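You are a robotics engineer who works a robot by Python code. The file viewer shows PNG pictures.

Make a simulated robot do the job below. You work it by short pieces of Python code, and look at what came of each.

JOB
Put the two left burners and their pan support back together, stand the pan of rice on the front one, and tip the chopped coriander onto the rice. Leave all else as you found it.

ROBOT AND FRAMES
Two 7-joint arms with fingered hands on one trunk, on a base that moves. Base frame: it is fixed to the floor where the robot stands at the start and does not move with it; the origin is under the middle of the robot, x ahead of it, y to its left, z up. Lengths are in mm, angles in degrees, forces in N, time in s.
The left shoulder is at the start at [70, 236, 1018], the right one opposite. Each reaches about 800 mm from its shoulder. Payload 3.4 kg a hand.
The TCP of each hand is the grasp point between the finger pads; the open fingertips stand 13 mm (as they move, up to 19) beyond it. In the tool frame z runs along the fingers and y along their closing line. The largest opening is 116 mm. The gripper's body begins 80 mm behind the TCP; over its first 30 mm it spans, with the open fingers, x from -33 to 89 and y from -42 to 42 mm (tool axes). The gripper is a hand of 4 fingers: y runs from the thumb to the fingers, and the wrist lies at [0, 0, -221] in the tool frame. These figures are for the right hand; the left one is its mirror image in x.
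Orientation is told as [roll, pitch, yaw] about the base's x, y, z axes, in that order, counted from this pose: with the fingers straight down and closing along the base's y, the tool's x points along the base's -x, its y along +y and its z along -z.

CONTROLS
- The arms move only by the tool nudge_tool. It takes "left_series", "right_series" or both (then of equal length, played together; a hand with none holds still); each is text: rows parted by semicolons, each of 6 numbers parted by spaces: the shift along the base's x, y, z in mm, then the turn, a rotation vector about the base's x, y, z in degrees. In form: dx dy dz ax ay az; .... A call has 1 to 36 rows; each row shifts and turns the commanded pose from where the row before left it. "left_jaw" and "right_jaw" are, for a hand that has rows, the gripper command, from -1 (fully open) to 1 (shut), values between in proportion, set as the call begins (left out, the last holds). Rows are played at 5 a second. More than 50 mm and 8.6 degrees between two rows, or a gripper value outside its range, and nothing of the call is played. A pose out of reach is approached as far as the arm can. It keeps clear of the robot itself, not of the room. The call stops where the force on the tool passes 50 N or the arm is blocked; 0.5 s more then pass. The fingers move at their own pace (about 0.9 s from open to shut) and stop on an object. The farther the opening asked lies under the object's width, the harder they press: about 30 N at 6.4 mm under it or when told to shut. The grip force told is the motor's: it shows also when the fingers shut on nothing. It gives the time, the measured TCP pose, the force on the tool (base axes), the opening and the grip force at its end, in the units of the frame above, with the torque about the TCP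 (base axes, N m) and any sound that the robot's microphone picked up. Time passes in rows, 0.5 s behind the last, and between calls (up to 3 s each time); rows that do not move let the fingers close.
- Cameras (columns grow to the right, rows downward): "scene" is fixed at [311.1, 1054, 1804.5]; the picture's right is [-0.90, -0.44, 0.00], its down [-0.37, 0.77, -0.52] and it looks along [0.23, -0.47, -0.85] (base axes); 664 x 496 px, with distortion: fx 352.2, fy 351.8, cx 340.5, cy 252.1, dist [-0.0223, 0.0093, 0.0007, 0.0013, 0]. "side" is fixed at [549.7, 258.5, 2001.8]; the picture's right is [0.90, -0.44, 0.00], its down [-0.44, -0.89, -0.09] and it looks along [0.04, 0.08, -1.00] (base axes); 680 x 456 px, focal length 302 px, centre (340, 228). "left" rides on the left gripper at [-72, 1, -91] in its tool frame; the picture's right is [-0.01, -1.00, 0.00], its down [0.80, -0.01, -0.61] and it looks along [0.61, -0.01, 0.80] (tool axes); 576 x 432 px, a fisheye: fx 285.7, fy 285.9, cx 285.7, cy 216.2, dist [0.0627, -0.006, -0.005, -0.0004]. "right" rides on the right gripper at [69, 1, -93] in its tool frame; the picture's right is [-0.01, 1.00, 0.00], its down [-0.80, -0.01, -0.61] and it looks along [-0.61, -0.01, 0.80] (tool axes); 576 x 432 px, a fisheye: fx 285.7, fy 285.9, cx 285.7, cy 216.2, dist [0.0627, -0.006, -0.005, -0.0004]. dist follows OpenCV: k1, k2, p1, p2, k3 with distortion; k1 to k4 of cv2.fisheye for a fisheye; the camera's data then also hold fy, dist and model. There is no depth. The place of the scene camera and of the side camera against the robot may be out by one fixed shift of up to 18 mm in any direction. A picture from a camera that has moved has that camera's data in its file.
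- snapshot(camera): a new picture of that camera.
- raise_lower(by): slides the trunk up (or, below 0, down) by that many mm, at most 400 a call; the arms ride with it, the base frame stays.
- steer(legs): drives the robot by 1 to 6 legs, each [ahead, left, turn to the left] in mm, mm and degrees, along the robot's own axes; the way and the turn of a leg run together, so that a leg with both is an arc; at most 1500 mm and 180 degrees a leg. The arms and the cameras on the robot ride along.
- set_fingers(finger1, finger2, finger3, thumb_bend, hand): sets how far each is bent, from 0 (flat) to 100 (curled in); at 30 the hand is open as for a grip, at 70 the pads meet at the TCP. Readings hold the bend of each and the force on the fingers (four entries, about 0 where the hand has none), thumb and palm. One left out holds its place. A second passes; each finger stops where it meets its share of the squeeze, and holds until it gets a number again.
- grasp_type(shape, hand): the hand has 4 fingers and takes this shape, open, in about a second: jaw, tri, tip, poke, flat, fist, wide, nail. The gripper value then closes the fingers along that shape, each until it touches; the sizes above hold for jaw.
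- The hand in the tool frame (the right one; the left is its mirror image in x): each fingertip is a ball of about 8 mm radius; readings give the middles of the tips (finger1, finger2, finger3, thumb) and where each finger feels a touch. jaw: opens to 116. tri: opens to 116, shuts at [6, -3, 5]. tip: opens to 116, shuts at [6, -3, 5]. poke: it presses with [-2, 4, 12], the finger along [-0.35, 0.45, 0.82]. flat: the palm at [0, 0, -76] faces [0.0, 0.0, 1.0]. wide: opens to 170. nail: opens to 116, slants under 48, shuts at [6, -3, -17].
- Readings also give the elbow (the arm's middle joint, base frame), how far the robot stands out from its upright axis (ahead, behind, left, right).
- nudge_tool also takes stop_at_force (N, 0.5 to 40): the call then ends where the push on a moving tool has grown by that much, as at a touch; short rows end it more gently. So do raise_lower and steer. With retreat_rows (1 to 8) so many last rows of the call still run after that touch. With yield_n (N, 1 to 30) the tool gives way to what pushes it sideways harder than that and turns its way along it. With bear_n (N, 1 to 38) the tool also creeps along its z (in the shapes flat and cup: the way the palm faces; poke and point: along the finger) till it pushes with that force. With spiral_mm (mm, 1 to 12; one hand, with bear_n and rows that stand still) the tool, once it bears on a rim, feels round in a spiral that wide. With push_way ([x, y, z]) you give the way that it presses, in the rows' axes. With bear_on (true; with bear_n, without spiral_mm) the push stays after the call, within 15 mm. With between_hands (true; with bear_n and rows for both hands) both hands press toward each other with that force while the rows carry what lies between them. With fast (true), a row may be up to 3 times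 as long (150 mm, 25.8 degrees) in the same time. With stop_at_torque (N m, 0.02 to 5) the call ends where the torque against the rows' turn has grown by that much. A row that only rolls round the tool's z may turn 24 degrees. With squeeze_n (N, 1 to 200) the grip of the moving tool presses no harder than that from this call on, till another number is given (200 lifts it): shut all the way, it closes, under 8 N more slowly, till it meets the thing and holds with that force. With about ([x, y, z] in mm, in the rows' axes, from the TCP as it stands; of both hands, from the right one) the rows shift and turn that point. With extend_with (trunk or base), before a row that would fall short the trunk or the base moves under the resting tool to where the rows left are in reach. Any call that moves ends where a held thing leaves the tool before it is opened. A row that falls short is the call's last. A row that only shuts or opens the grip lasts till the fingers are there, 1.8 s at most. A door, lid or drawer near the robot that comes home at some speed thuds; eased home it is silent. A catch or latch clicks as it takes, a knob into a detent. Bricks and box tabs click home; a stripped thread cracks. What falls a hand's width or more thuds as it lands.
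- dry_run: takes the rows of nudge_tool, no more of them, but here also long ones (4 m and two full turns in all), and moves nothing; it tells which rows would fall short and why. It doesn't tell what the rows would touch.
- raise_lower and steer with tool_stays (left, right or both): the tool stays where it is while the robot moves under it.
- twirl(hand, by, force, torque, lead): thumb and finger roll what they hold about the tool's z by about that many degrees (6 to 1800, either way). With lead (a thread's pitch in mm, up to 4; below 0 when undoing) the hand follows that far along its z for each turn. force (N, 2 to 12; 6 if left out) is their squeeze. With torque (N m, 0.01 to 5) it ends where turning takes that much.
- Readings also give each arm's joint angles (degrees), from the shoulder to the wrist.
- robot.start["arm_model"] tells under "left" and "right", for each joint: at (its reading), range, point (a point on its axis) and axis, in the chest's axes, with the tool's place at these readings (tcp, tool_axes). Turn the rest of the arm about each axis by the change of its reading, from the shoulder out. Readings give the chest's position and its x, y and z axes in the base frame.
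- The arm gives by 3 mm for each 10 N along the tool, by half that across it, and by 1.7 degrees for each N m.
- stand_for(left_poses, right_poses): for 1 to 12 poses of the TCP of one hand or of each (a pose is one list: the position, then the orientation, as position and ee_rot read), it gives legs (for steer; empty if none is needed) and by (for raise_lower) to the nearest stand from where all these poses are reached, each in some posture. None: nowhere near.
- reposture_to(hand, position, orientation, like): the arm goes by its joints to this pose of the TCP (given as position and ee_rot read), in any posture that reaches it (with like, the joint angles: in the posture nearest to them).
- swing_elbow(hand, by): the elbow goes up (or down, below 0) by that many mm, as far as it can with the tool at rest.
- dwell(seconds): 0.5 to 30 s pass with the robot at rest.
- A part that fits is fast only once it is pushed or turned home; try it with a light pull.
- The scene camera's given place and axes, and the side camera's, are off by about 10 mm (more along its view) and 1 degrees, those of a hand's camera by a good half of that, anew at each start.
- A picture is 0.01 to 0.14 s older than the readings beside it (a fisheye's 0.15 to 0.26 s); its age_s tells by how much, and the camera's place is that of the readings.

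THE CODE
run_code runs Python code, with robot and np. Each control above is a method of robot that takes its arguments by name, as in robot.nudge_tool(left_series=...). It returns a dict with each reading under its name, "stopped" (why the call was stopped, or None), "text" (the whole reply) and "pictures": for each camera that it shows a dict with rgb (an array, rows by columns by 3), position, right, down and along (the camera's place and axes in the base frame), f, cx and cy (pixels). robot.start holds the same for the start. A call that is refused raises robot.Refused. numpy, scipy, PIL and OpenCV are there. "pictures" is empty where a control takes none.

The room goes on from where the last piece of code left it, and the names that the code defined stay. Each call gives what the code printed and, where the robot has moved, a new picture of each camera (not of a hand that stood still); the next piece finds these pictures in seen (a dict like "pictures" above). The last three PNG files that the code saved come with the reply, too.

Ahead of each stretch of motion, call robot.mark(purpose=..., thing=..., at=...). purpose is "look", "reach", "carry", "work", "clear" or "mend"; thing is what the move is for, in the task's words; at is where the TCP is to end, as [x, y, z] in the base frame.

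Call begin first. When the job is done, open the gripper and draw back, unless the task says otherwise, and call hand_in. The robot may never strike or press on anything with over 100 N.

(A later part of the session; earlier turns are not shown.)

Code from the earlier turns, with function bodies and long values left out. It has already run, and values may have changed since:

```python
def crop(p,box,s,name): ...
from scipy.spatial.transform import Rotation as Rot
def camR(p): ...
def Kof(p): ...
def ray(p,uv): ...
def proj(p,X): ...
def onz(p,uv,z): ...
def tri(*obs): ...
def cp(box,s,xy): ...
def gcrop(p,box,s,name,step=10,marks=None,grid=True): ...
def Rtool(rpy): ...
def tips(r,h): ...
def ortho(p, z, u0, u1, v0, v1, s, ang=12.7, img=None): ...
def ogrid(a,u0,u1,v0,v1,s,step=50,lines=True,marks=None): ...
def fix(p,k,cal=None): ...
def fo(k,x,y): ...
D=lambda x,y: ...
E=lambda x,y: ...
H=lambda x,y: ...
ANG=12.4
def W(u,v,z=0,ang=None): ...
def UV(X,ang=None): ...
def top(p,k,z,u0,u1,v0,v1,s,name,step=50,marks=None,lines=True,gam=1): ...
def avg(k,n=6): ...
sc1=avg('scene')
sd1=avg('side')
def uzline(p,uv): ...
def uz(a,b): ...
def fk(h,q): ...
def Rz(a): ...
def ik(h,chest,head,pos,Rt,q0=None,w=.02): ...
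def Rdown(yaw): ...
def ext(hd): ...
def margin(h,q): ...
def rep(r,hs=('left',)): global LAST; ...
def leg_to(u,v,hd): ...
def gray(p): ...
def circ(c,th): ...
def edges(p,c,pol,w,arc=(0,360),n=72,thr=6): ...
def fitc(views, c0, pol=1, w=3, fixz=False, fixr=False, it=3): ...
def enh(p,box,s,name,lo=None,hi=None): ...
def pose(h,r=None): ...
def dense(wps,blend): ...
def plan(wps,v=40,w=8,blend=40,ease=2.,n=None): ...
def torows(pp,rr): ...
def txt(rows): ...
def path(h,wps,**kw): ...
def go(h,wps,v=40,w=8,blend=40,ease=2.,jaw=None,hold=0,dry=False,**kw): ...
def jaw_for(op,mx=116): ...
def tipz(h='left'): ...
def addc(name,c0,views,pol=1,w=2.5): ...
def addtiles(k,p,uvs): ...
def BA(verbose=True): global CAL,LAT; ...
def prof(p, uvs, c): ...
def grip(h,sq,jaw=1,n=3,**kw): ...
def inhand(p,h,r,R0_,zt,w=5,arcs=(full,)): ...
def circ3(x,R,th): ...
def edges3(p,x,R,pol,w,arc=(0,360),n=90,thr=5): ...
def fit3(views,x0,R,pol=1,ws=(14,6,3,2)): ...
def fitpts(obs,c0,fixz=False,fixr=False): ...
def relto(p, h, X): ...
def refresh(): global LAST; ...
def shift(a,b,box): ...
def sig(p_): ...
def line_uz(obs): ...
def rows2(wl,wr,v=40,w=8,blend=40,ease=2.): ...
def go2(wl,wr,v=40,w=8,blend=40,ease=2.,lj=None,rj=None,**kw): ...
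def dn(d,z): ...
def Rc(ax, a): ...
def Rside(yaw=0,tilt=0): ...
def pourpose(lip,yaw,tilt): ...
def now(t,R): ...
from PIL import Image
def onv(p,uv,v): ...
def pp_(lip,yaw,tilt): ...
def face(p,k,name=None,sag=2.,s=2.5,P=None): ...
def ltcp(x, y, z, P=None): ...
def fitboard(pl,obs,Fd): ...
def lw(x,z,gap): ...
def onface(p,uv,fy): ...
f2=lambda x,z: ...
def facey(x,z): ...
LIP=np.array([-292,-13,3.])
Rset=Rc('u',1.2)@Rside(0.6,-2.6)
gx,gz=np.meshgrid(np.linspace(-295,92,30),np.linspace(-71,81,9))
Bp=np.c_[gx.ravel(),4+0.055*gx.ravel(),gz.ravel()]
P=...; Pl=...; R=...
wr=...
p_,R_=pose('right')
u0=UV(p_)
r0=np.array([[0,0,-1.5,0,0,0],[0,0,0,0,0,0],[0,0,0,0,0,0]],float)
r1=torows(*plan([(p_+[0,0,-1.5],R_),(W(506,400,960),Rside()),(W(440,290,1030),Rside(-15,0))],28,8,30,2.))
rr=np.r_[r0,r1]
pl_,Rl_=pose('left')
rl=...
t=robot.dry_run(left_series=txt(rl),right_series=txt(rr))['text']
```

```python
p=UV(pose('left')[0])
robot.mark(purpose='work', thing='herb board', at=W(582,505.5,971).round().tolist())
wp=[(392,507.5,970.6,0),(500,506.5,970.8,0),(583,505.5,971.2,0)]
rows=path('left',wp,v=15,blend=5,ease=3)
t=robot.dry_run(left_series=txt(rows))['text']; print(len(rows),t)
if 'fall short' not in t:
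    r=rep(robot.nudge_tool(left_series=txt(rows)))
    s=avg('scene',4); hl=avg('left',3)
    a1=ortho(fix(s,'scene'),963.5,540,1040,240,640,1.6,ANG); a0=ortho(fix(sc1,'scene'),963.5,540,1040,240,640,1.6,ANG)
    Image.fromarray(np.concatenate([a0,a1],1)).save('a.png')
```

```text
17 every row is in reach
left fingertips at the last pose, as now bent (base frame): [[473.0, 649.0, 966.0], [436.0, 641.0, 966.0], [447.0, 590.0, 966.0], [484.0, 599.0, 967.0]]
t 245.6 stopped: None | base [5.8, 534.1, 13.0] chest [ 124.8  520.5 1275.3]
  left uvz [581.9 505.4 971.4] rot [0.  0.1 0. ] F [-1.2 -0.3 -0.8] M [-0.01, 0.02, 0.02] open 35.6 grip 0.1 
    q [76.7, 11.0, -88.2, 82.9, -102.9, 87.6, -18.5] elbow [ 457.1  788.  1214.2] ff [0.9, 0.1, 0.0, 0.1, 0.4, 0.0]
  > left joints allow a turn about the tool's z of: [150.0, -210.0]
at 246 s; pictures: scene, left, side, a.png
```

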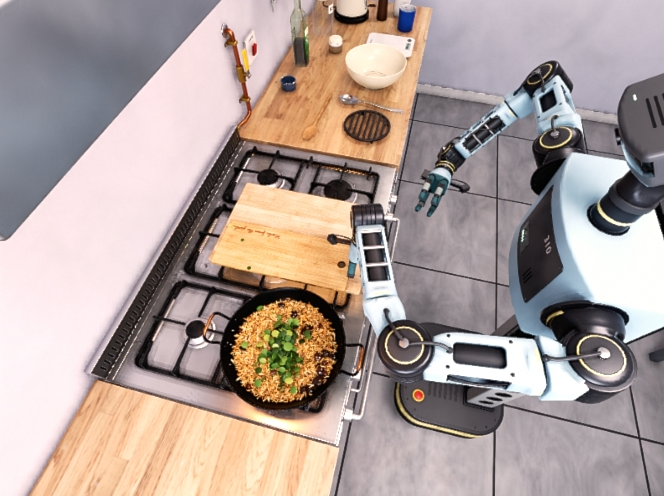

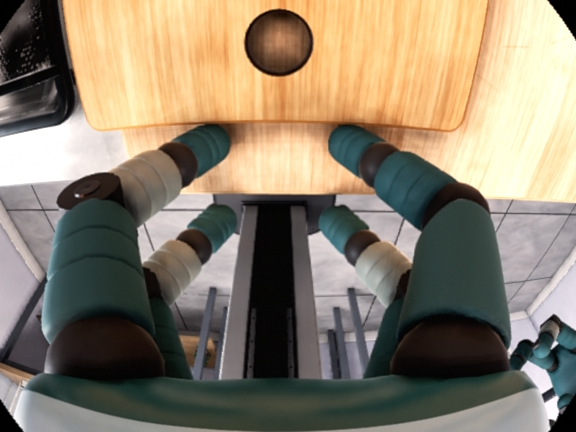

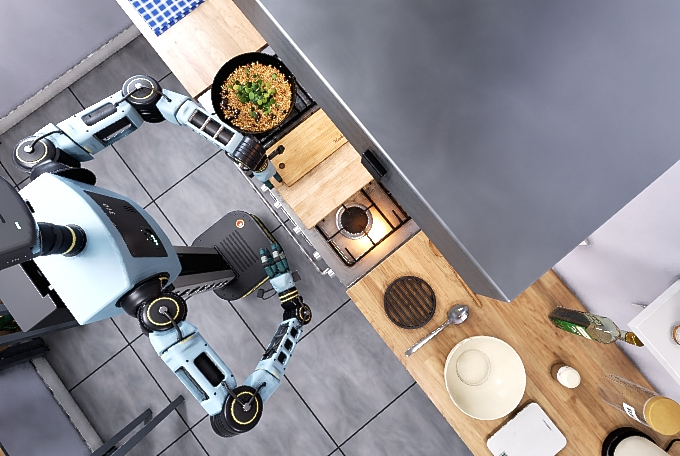

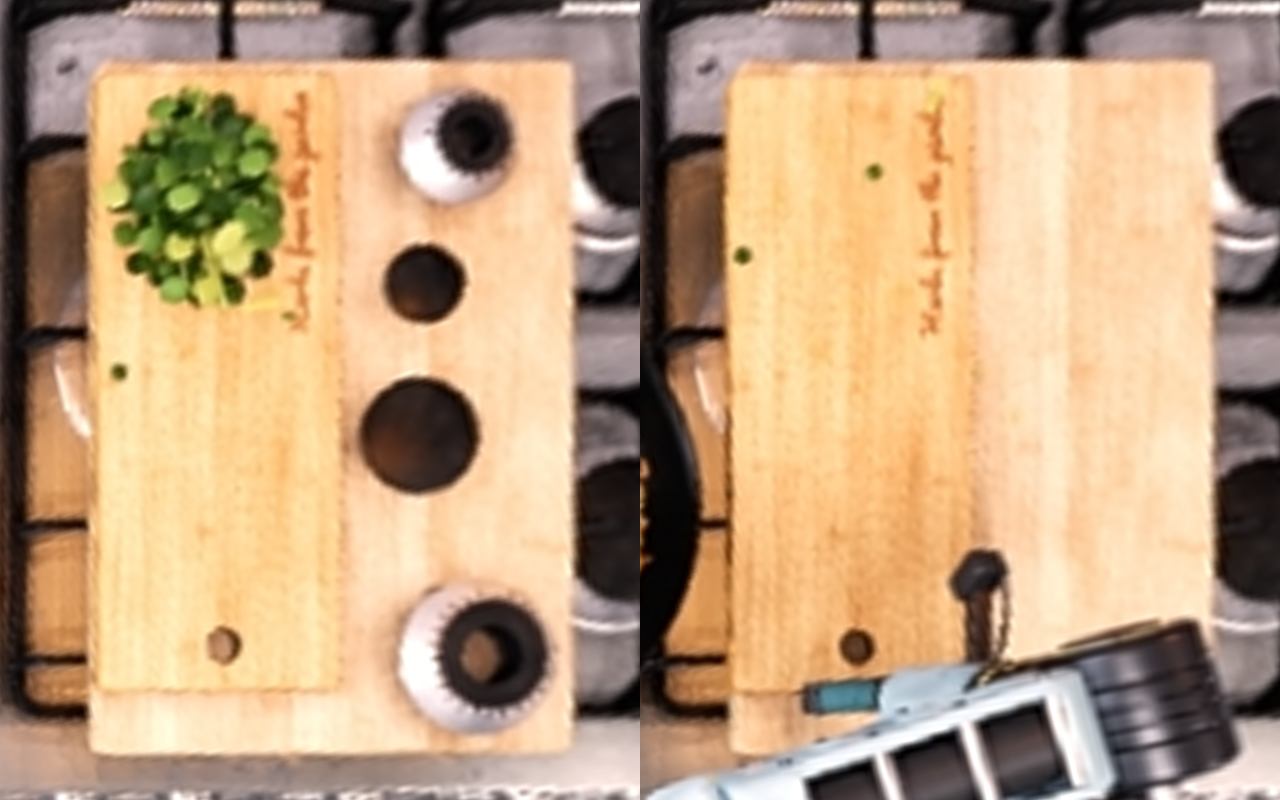

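```python
wl=[(565,505,985),(430,540,1055,0)]
wr=[(410,270,1035)]
a,b_=rows2(wl,wr,v=30,blend=15,ease=2)
t=robot.dry_run(left_series=txt(a),right_series=txt(b_))['text']; print(len(a),t)
if 'fall short' not in t:
    robot.mark(purpose='clear', thing='herb board', at=W(430,540,1055).round().tolist())
    r=rep(robot.nudge_tool(left_series=txt(a),right_series=txt(b_),left_jaw=-1,right_jaw=-1),('left','right'))
    s=avg('scene',8); d=avg('side',8)
    Image.fromarray(np.concatenate([sc1['rgb'],s['rgb']],1)).resize((1992,744),Image.LANCZOS).save('a.png')
    Image.fromarray(np.concatenate([sd1['rgb'],d['rgb']],1)).resize((2040,684),Image.LANCZOS).save('b.png')
    gcrop(s,(90,250,390,460),4.5,'c.png',grid=False)
```

```text
8 every row is in reach
left fingertips at the last pose, as now bent (base frame): [[317.0, 650.0, 1050.0], [280.0, 642.0, 1050.0], [291.0, 591.0, 1050.0], [327.0, 599.0, 1050.0]]
right fingertips at the last pose, as now bent (base frame): [[323.0, 358.0, 1062.0], [361.0, 357.0, 1062.0], [360.0, 356.0, 1010.0], [322.0, 359.0, 1010.0]]
t 247.7 stopped: None | base [5.8, 534.1, 13.0] chest [ 124.3  521.4 1266.3]
  left uvz [ 431.8  542.7 1056.5] rot [0. 0. 0.] F [-0.1 -1.2 -0.6] M [0.0, -0.03, -0.01] open 115.9 grip 0.1 
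    q [81.5, 23.3, -81.1, 124.1, -93.5, 98.8, 9.5] elbow [ 447.8  845.1 1234.1] ff [0.0, 0.1, 0.0, 0.0, 0.0, 0.1]
  right uvz [ 408.8  270.2 1036.8] rot [ 89.8   0.4 -15.2] F [0.1 0.2 0.2] M [0.02, 0.01, -0.02] open 116.1 grip 0.1 
    q [53.0, 102.1, -106.8, 115.2, 9.7, 67.1, 33.5] elbow [ 167.6   12.4 1275.8] ff [0.1, 0.1, 0.0, 0.1, 0.1, 0.1]
  > left joints allow a turn about the tool's z of: [180.0, -160.0]
  > right joints allow a turn about the tool's z of: [140.0, -220.0]
at 248 s; pictures: scene, right, left, side, a.png, c.png
```

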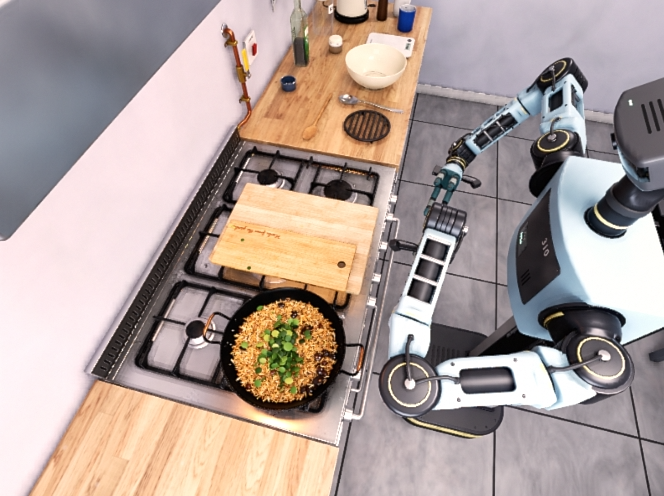

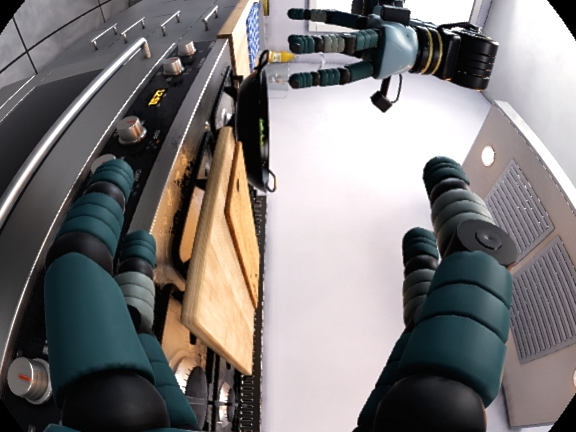

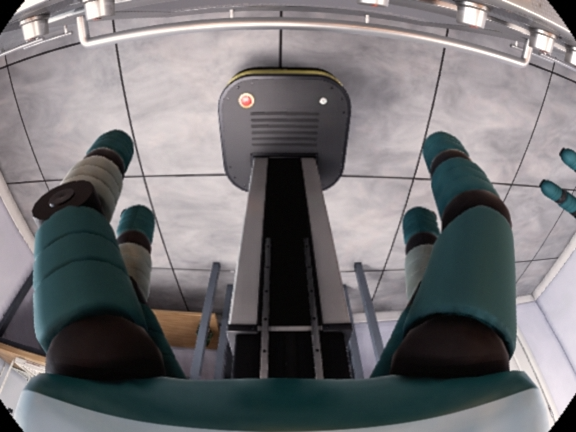

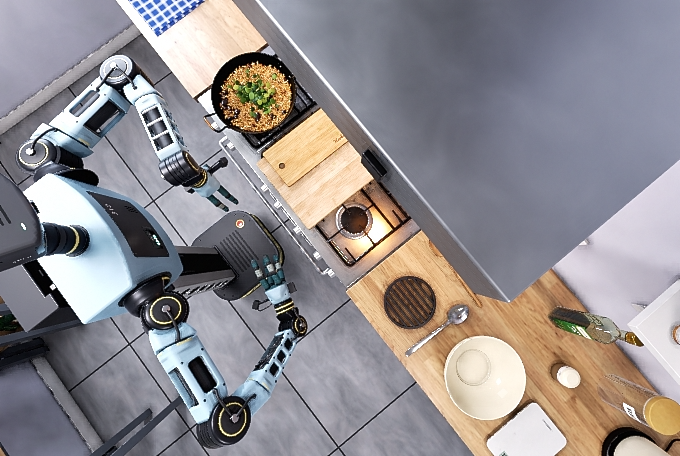

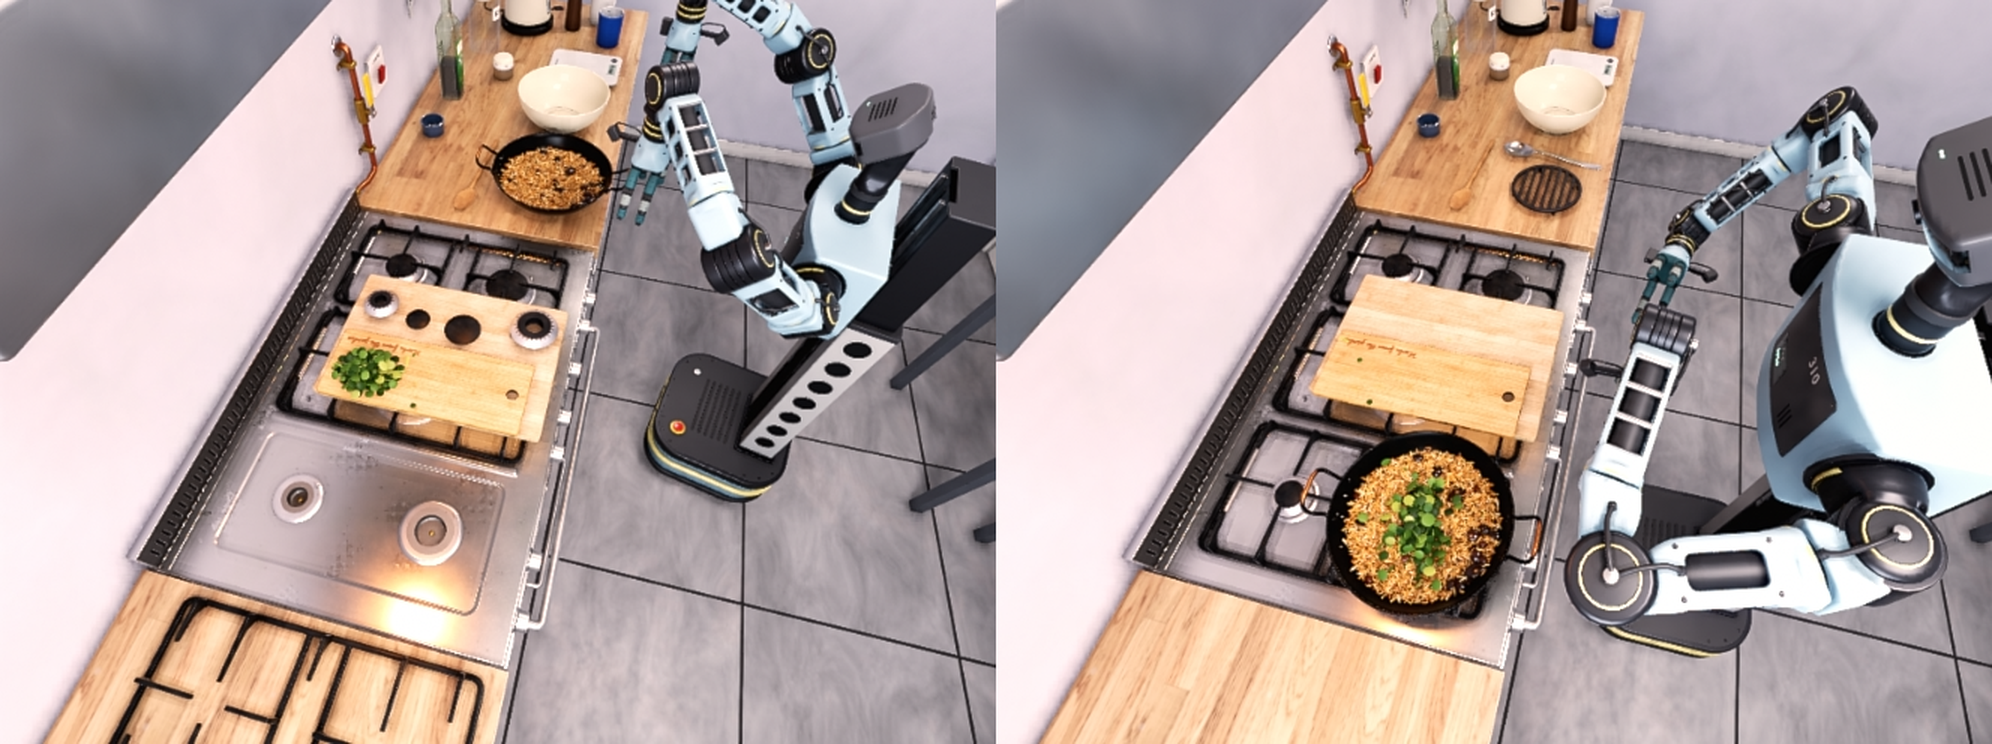

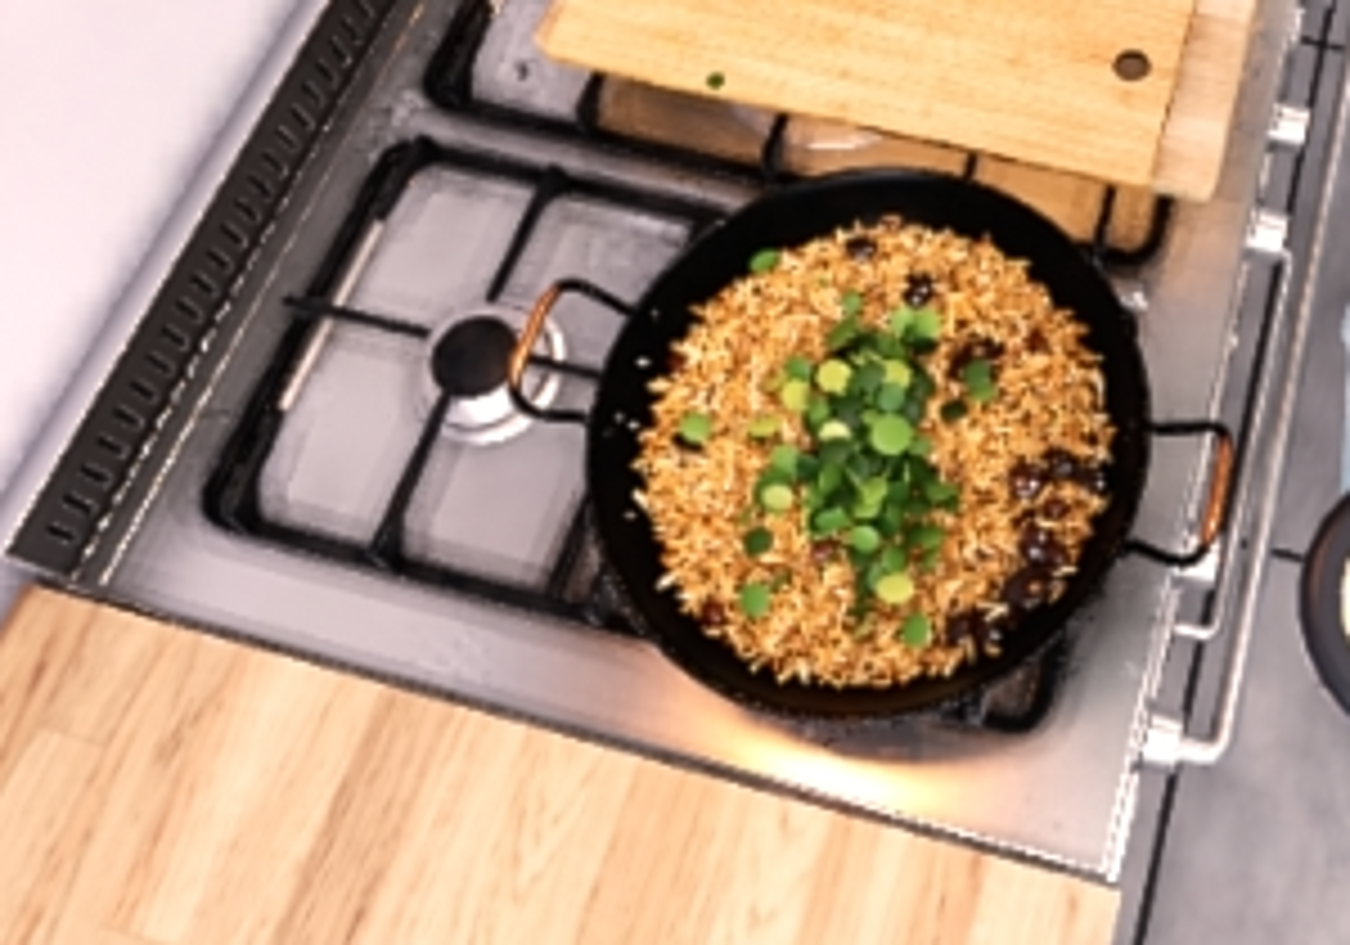

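```python
from scipy.ndimage import label, center_of_mass
hl=avg('left',4); hr=avg('right',4)
for k,p_ in (('scene',s),('side',d),('left',hl),('right',hr)):
    a=p_['rgb'].astype(int); m=(a[...,1]>a[...,0]+10)&(a[...,1]>a[...,2]+28)
    lb,n=label(m); out=[]
    for i in range(1,n+1):
        c=center_of_mass(lb==i); X=UV(onz(fix(p_,k),np.array([c[1],c[0]]),963))
        if np.hypot(X[0]-717,X[1]-761)>140: out.append(((round(c[1]),round(c[0])),int((lb==i).sum()),X[:2].round().tolist()))
    print(k,out)
c0=Image.fromarray(sd1['rgb']).crop((200,110,380,310)).resize((720,800),Image.BICUBIC); c1=Image.fromarray(d['rgb']).crop((200,110,380,310)).resize((720,800),Image.BICUBIC)
Image.fromarray(np.concatenate([np.array(c0),np.array(c1)],1)).save('a.png')
Image.fromarray(np.concatenate([sd1['rgb'],d['rgb']],1)).save('b.png')
gcrop(hr,(0,0,300,432),2.4,'c.png',grid=False)
```

```text
scene [((306, 46), 54, [1048.0, -543.0])]
side [((568, 326), 191, [1046.0, -513.0])]
left []
right [((261, 125), 42, [818.0, 931.0]), ((262, 135), 6, [841.0, 909.0])]
at 248 s; pictures: a.png, b.png, c.png
```

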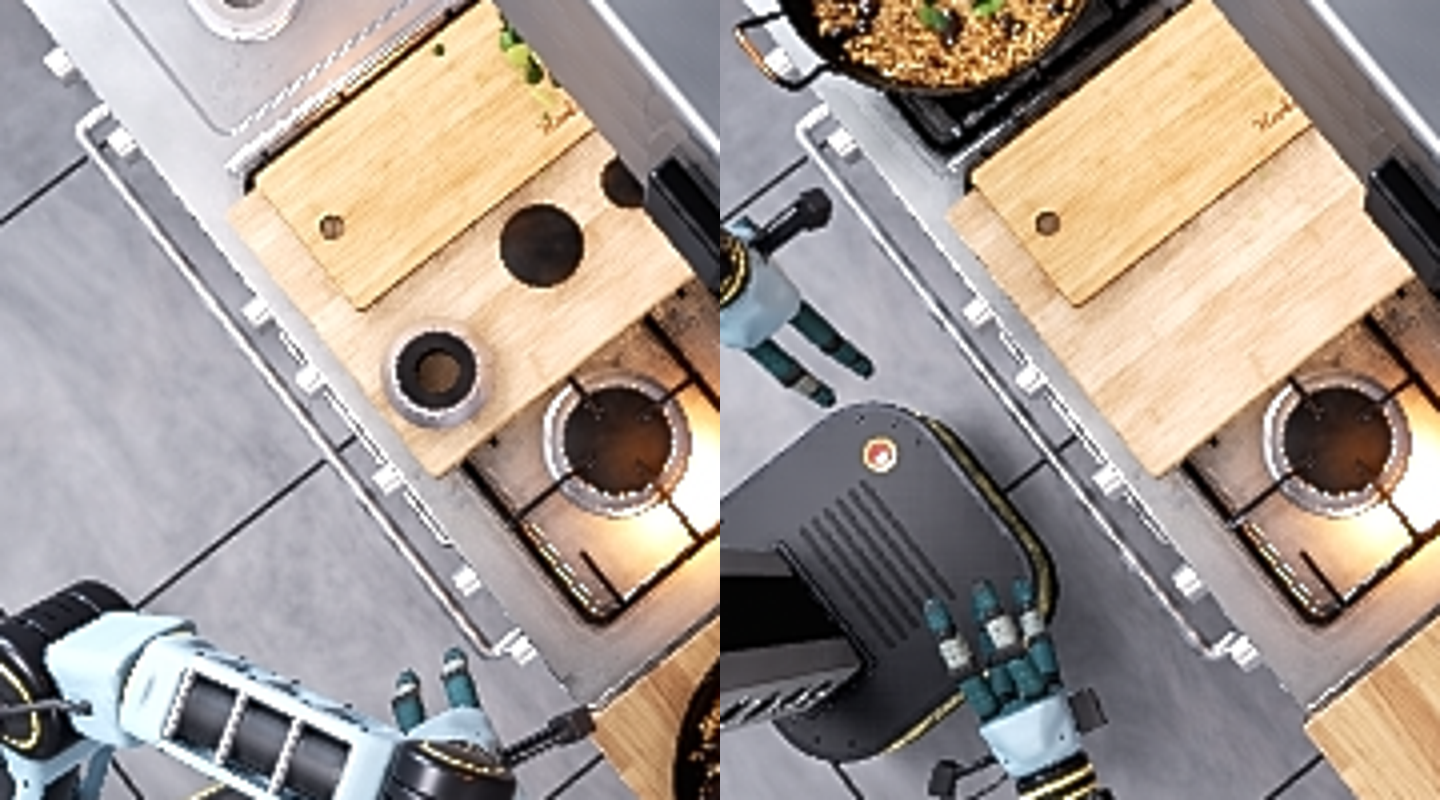

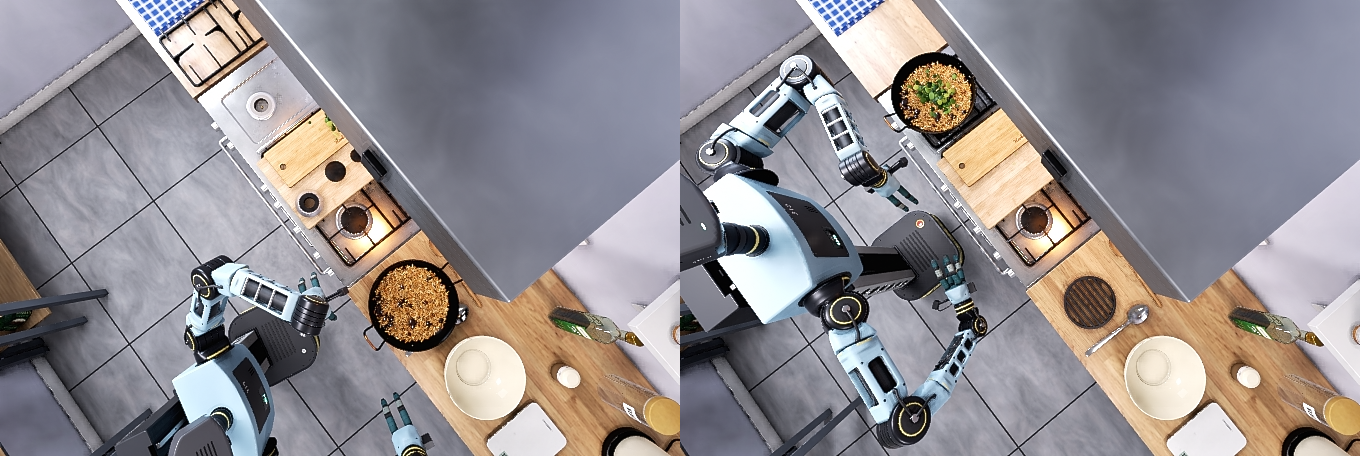

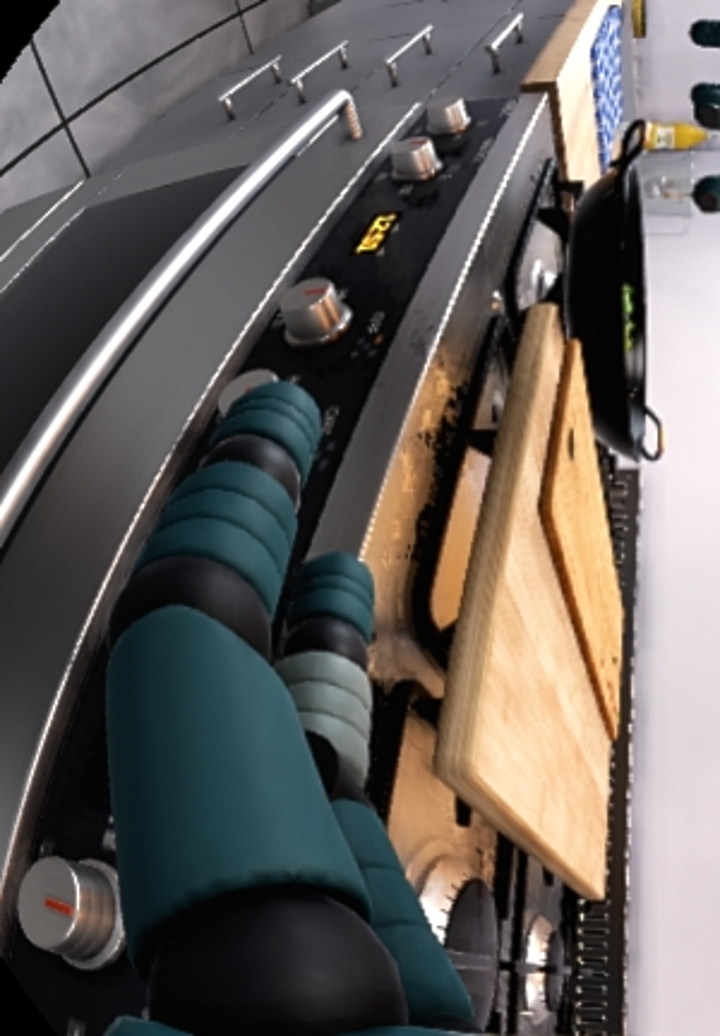

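Request:
hand_in()

```text
Handed in.
```

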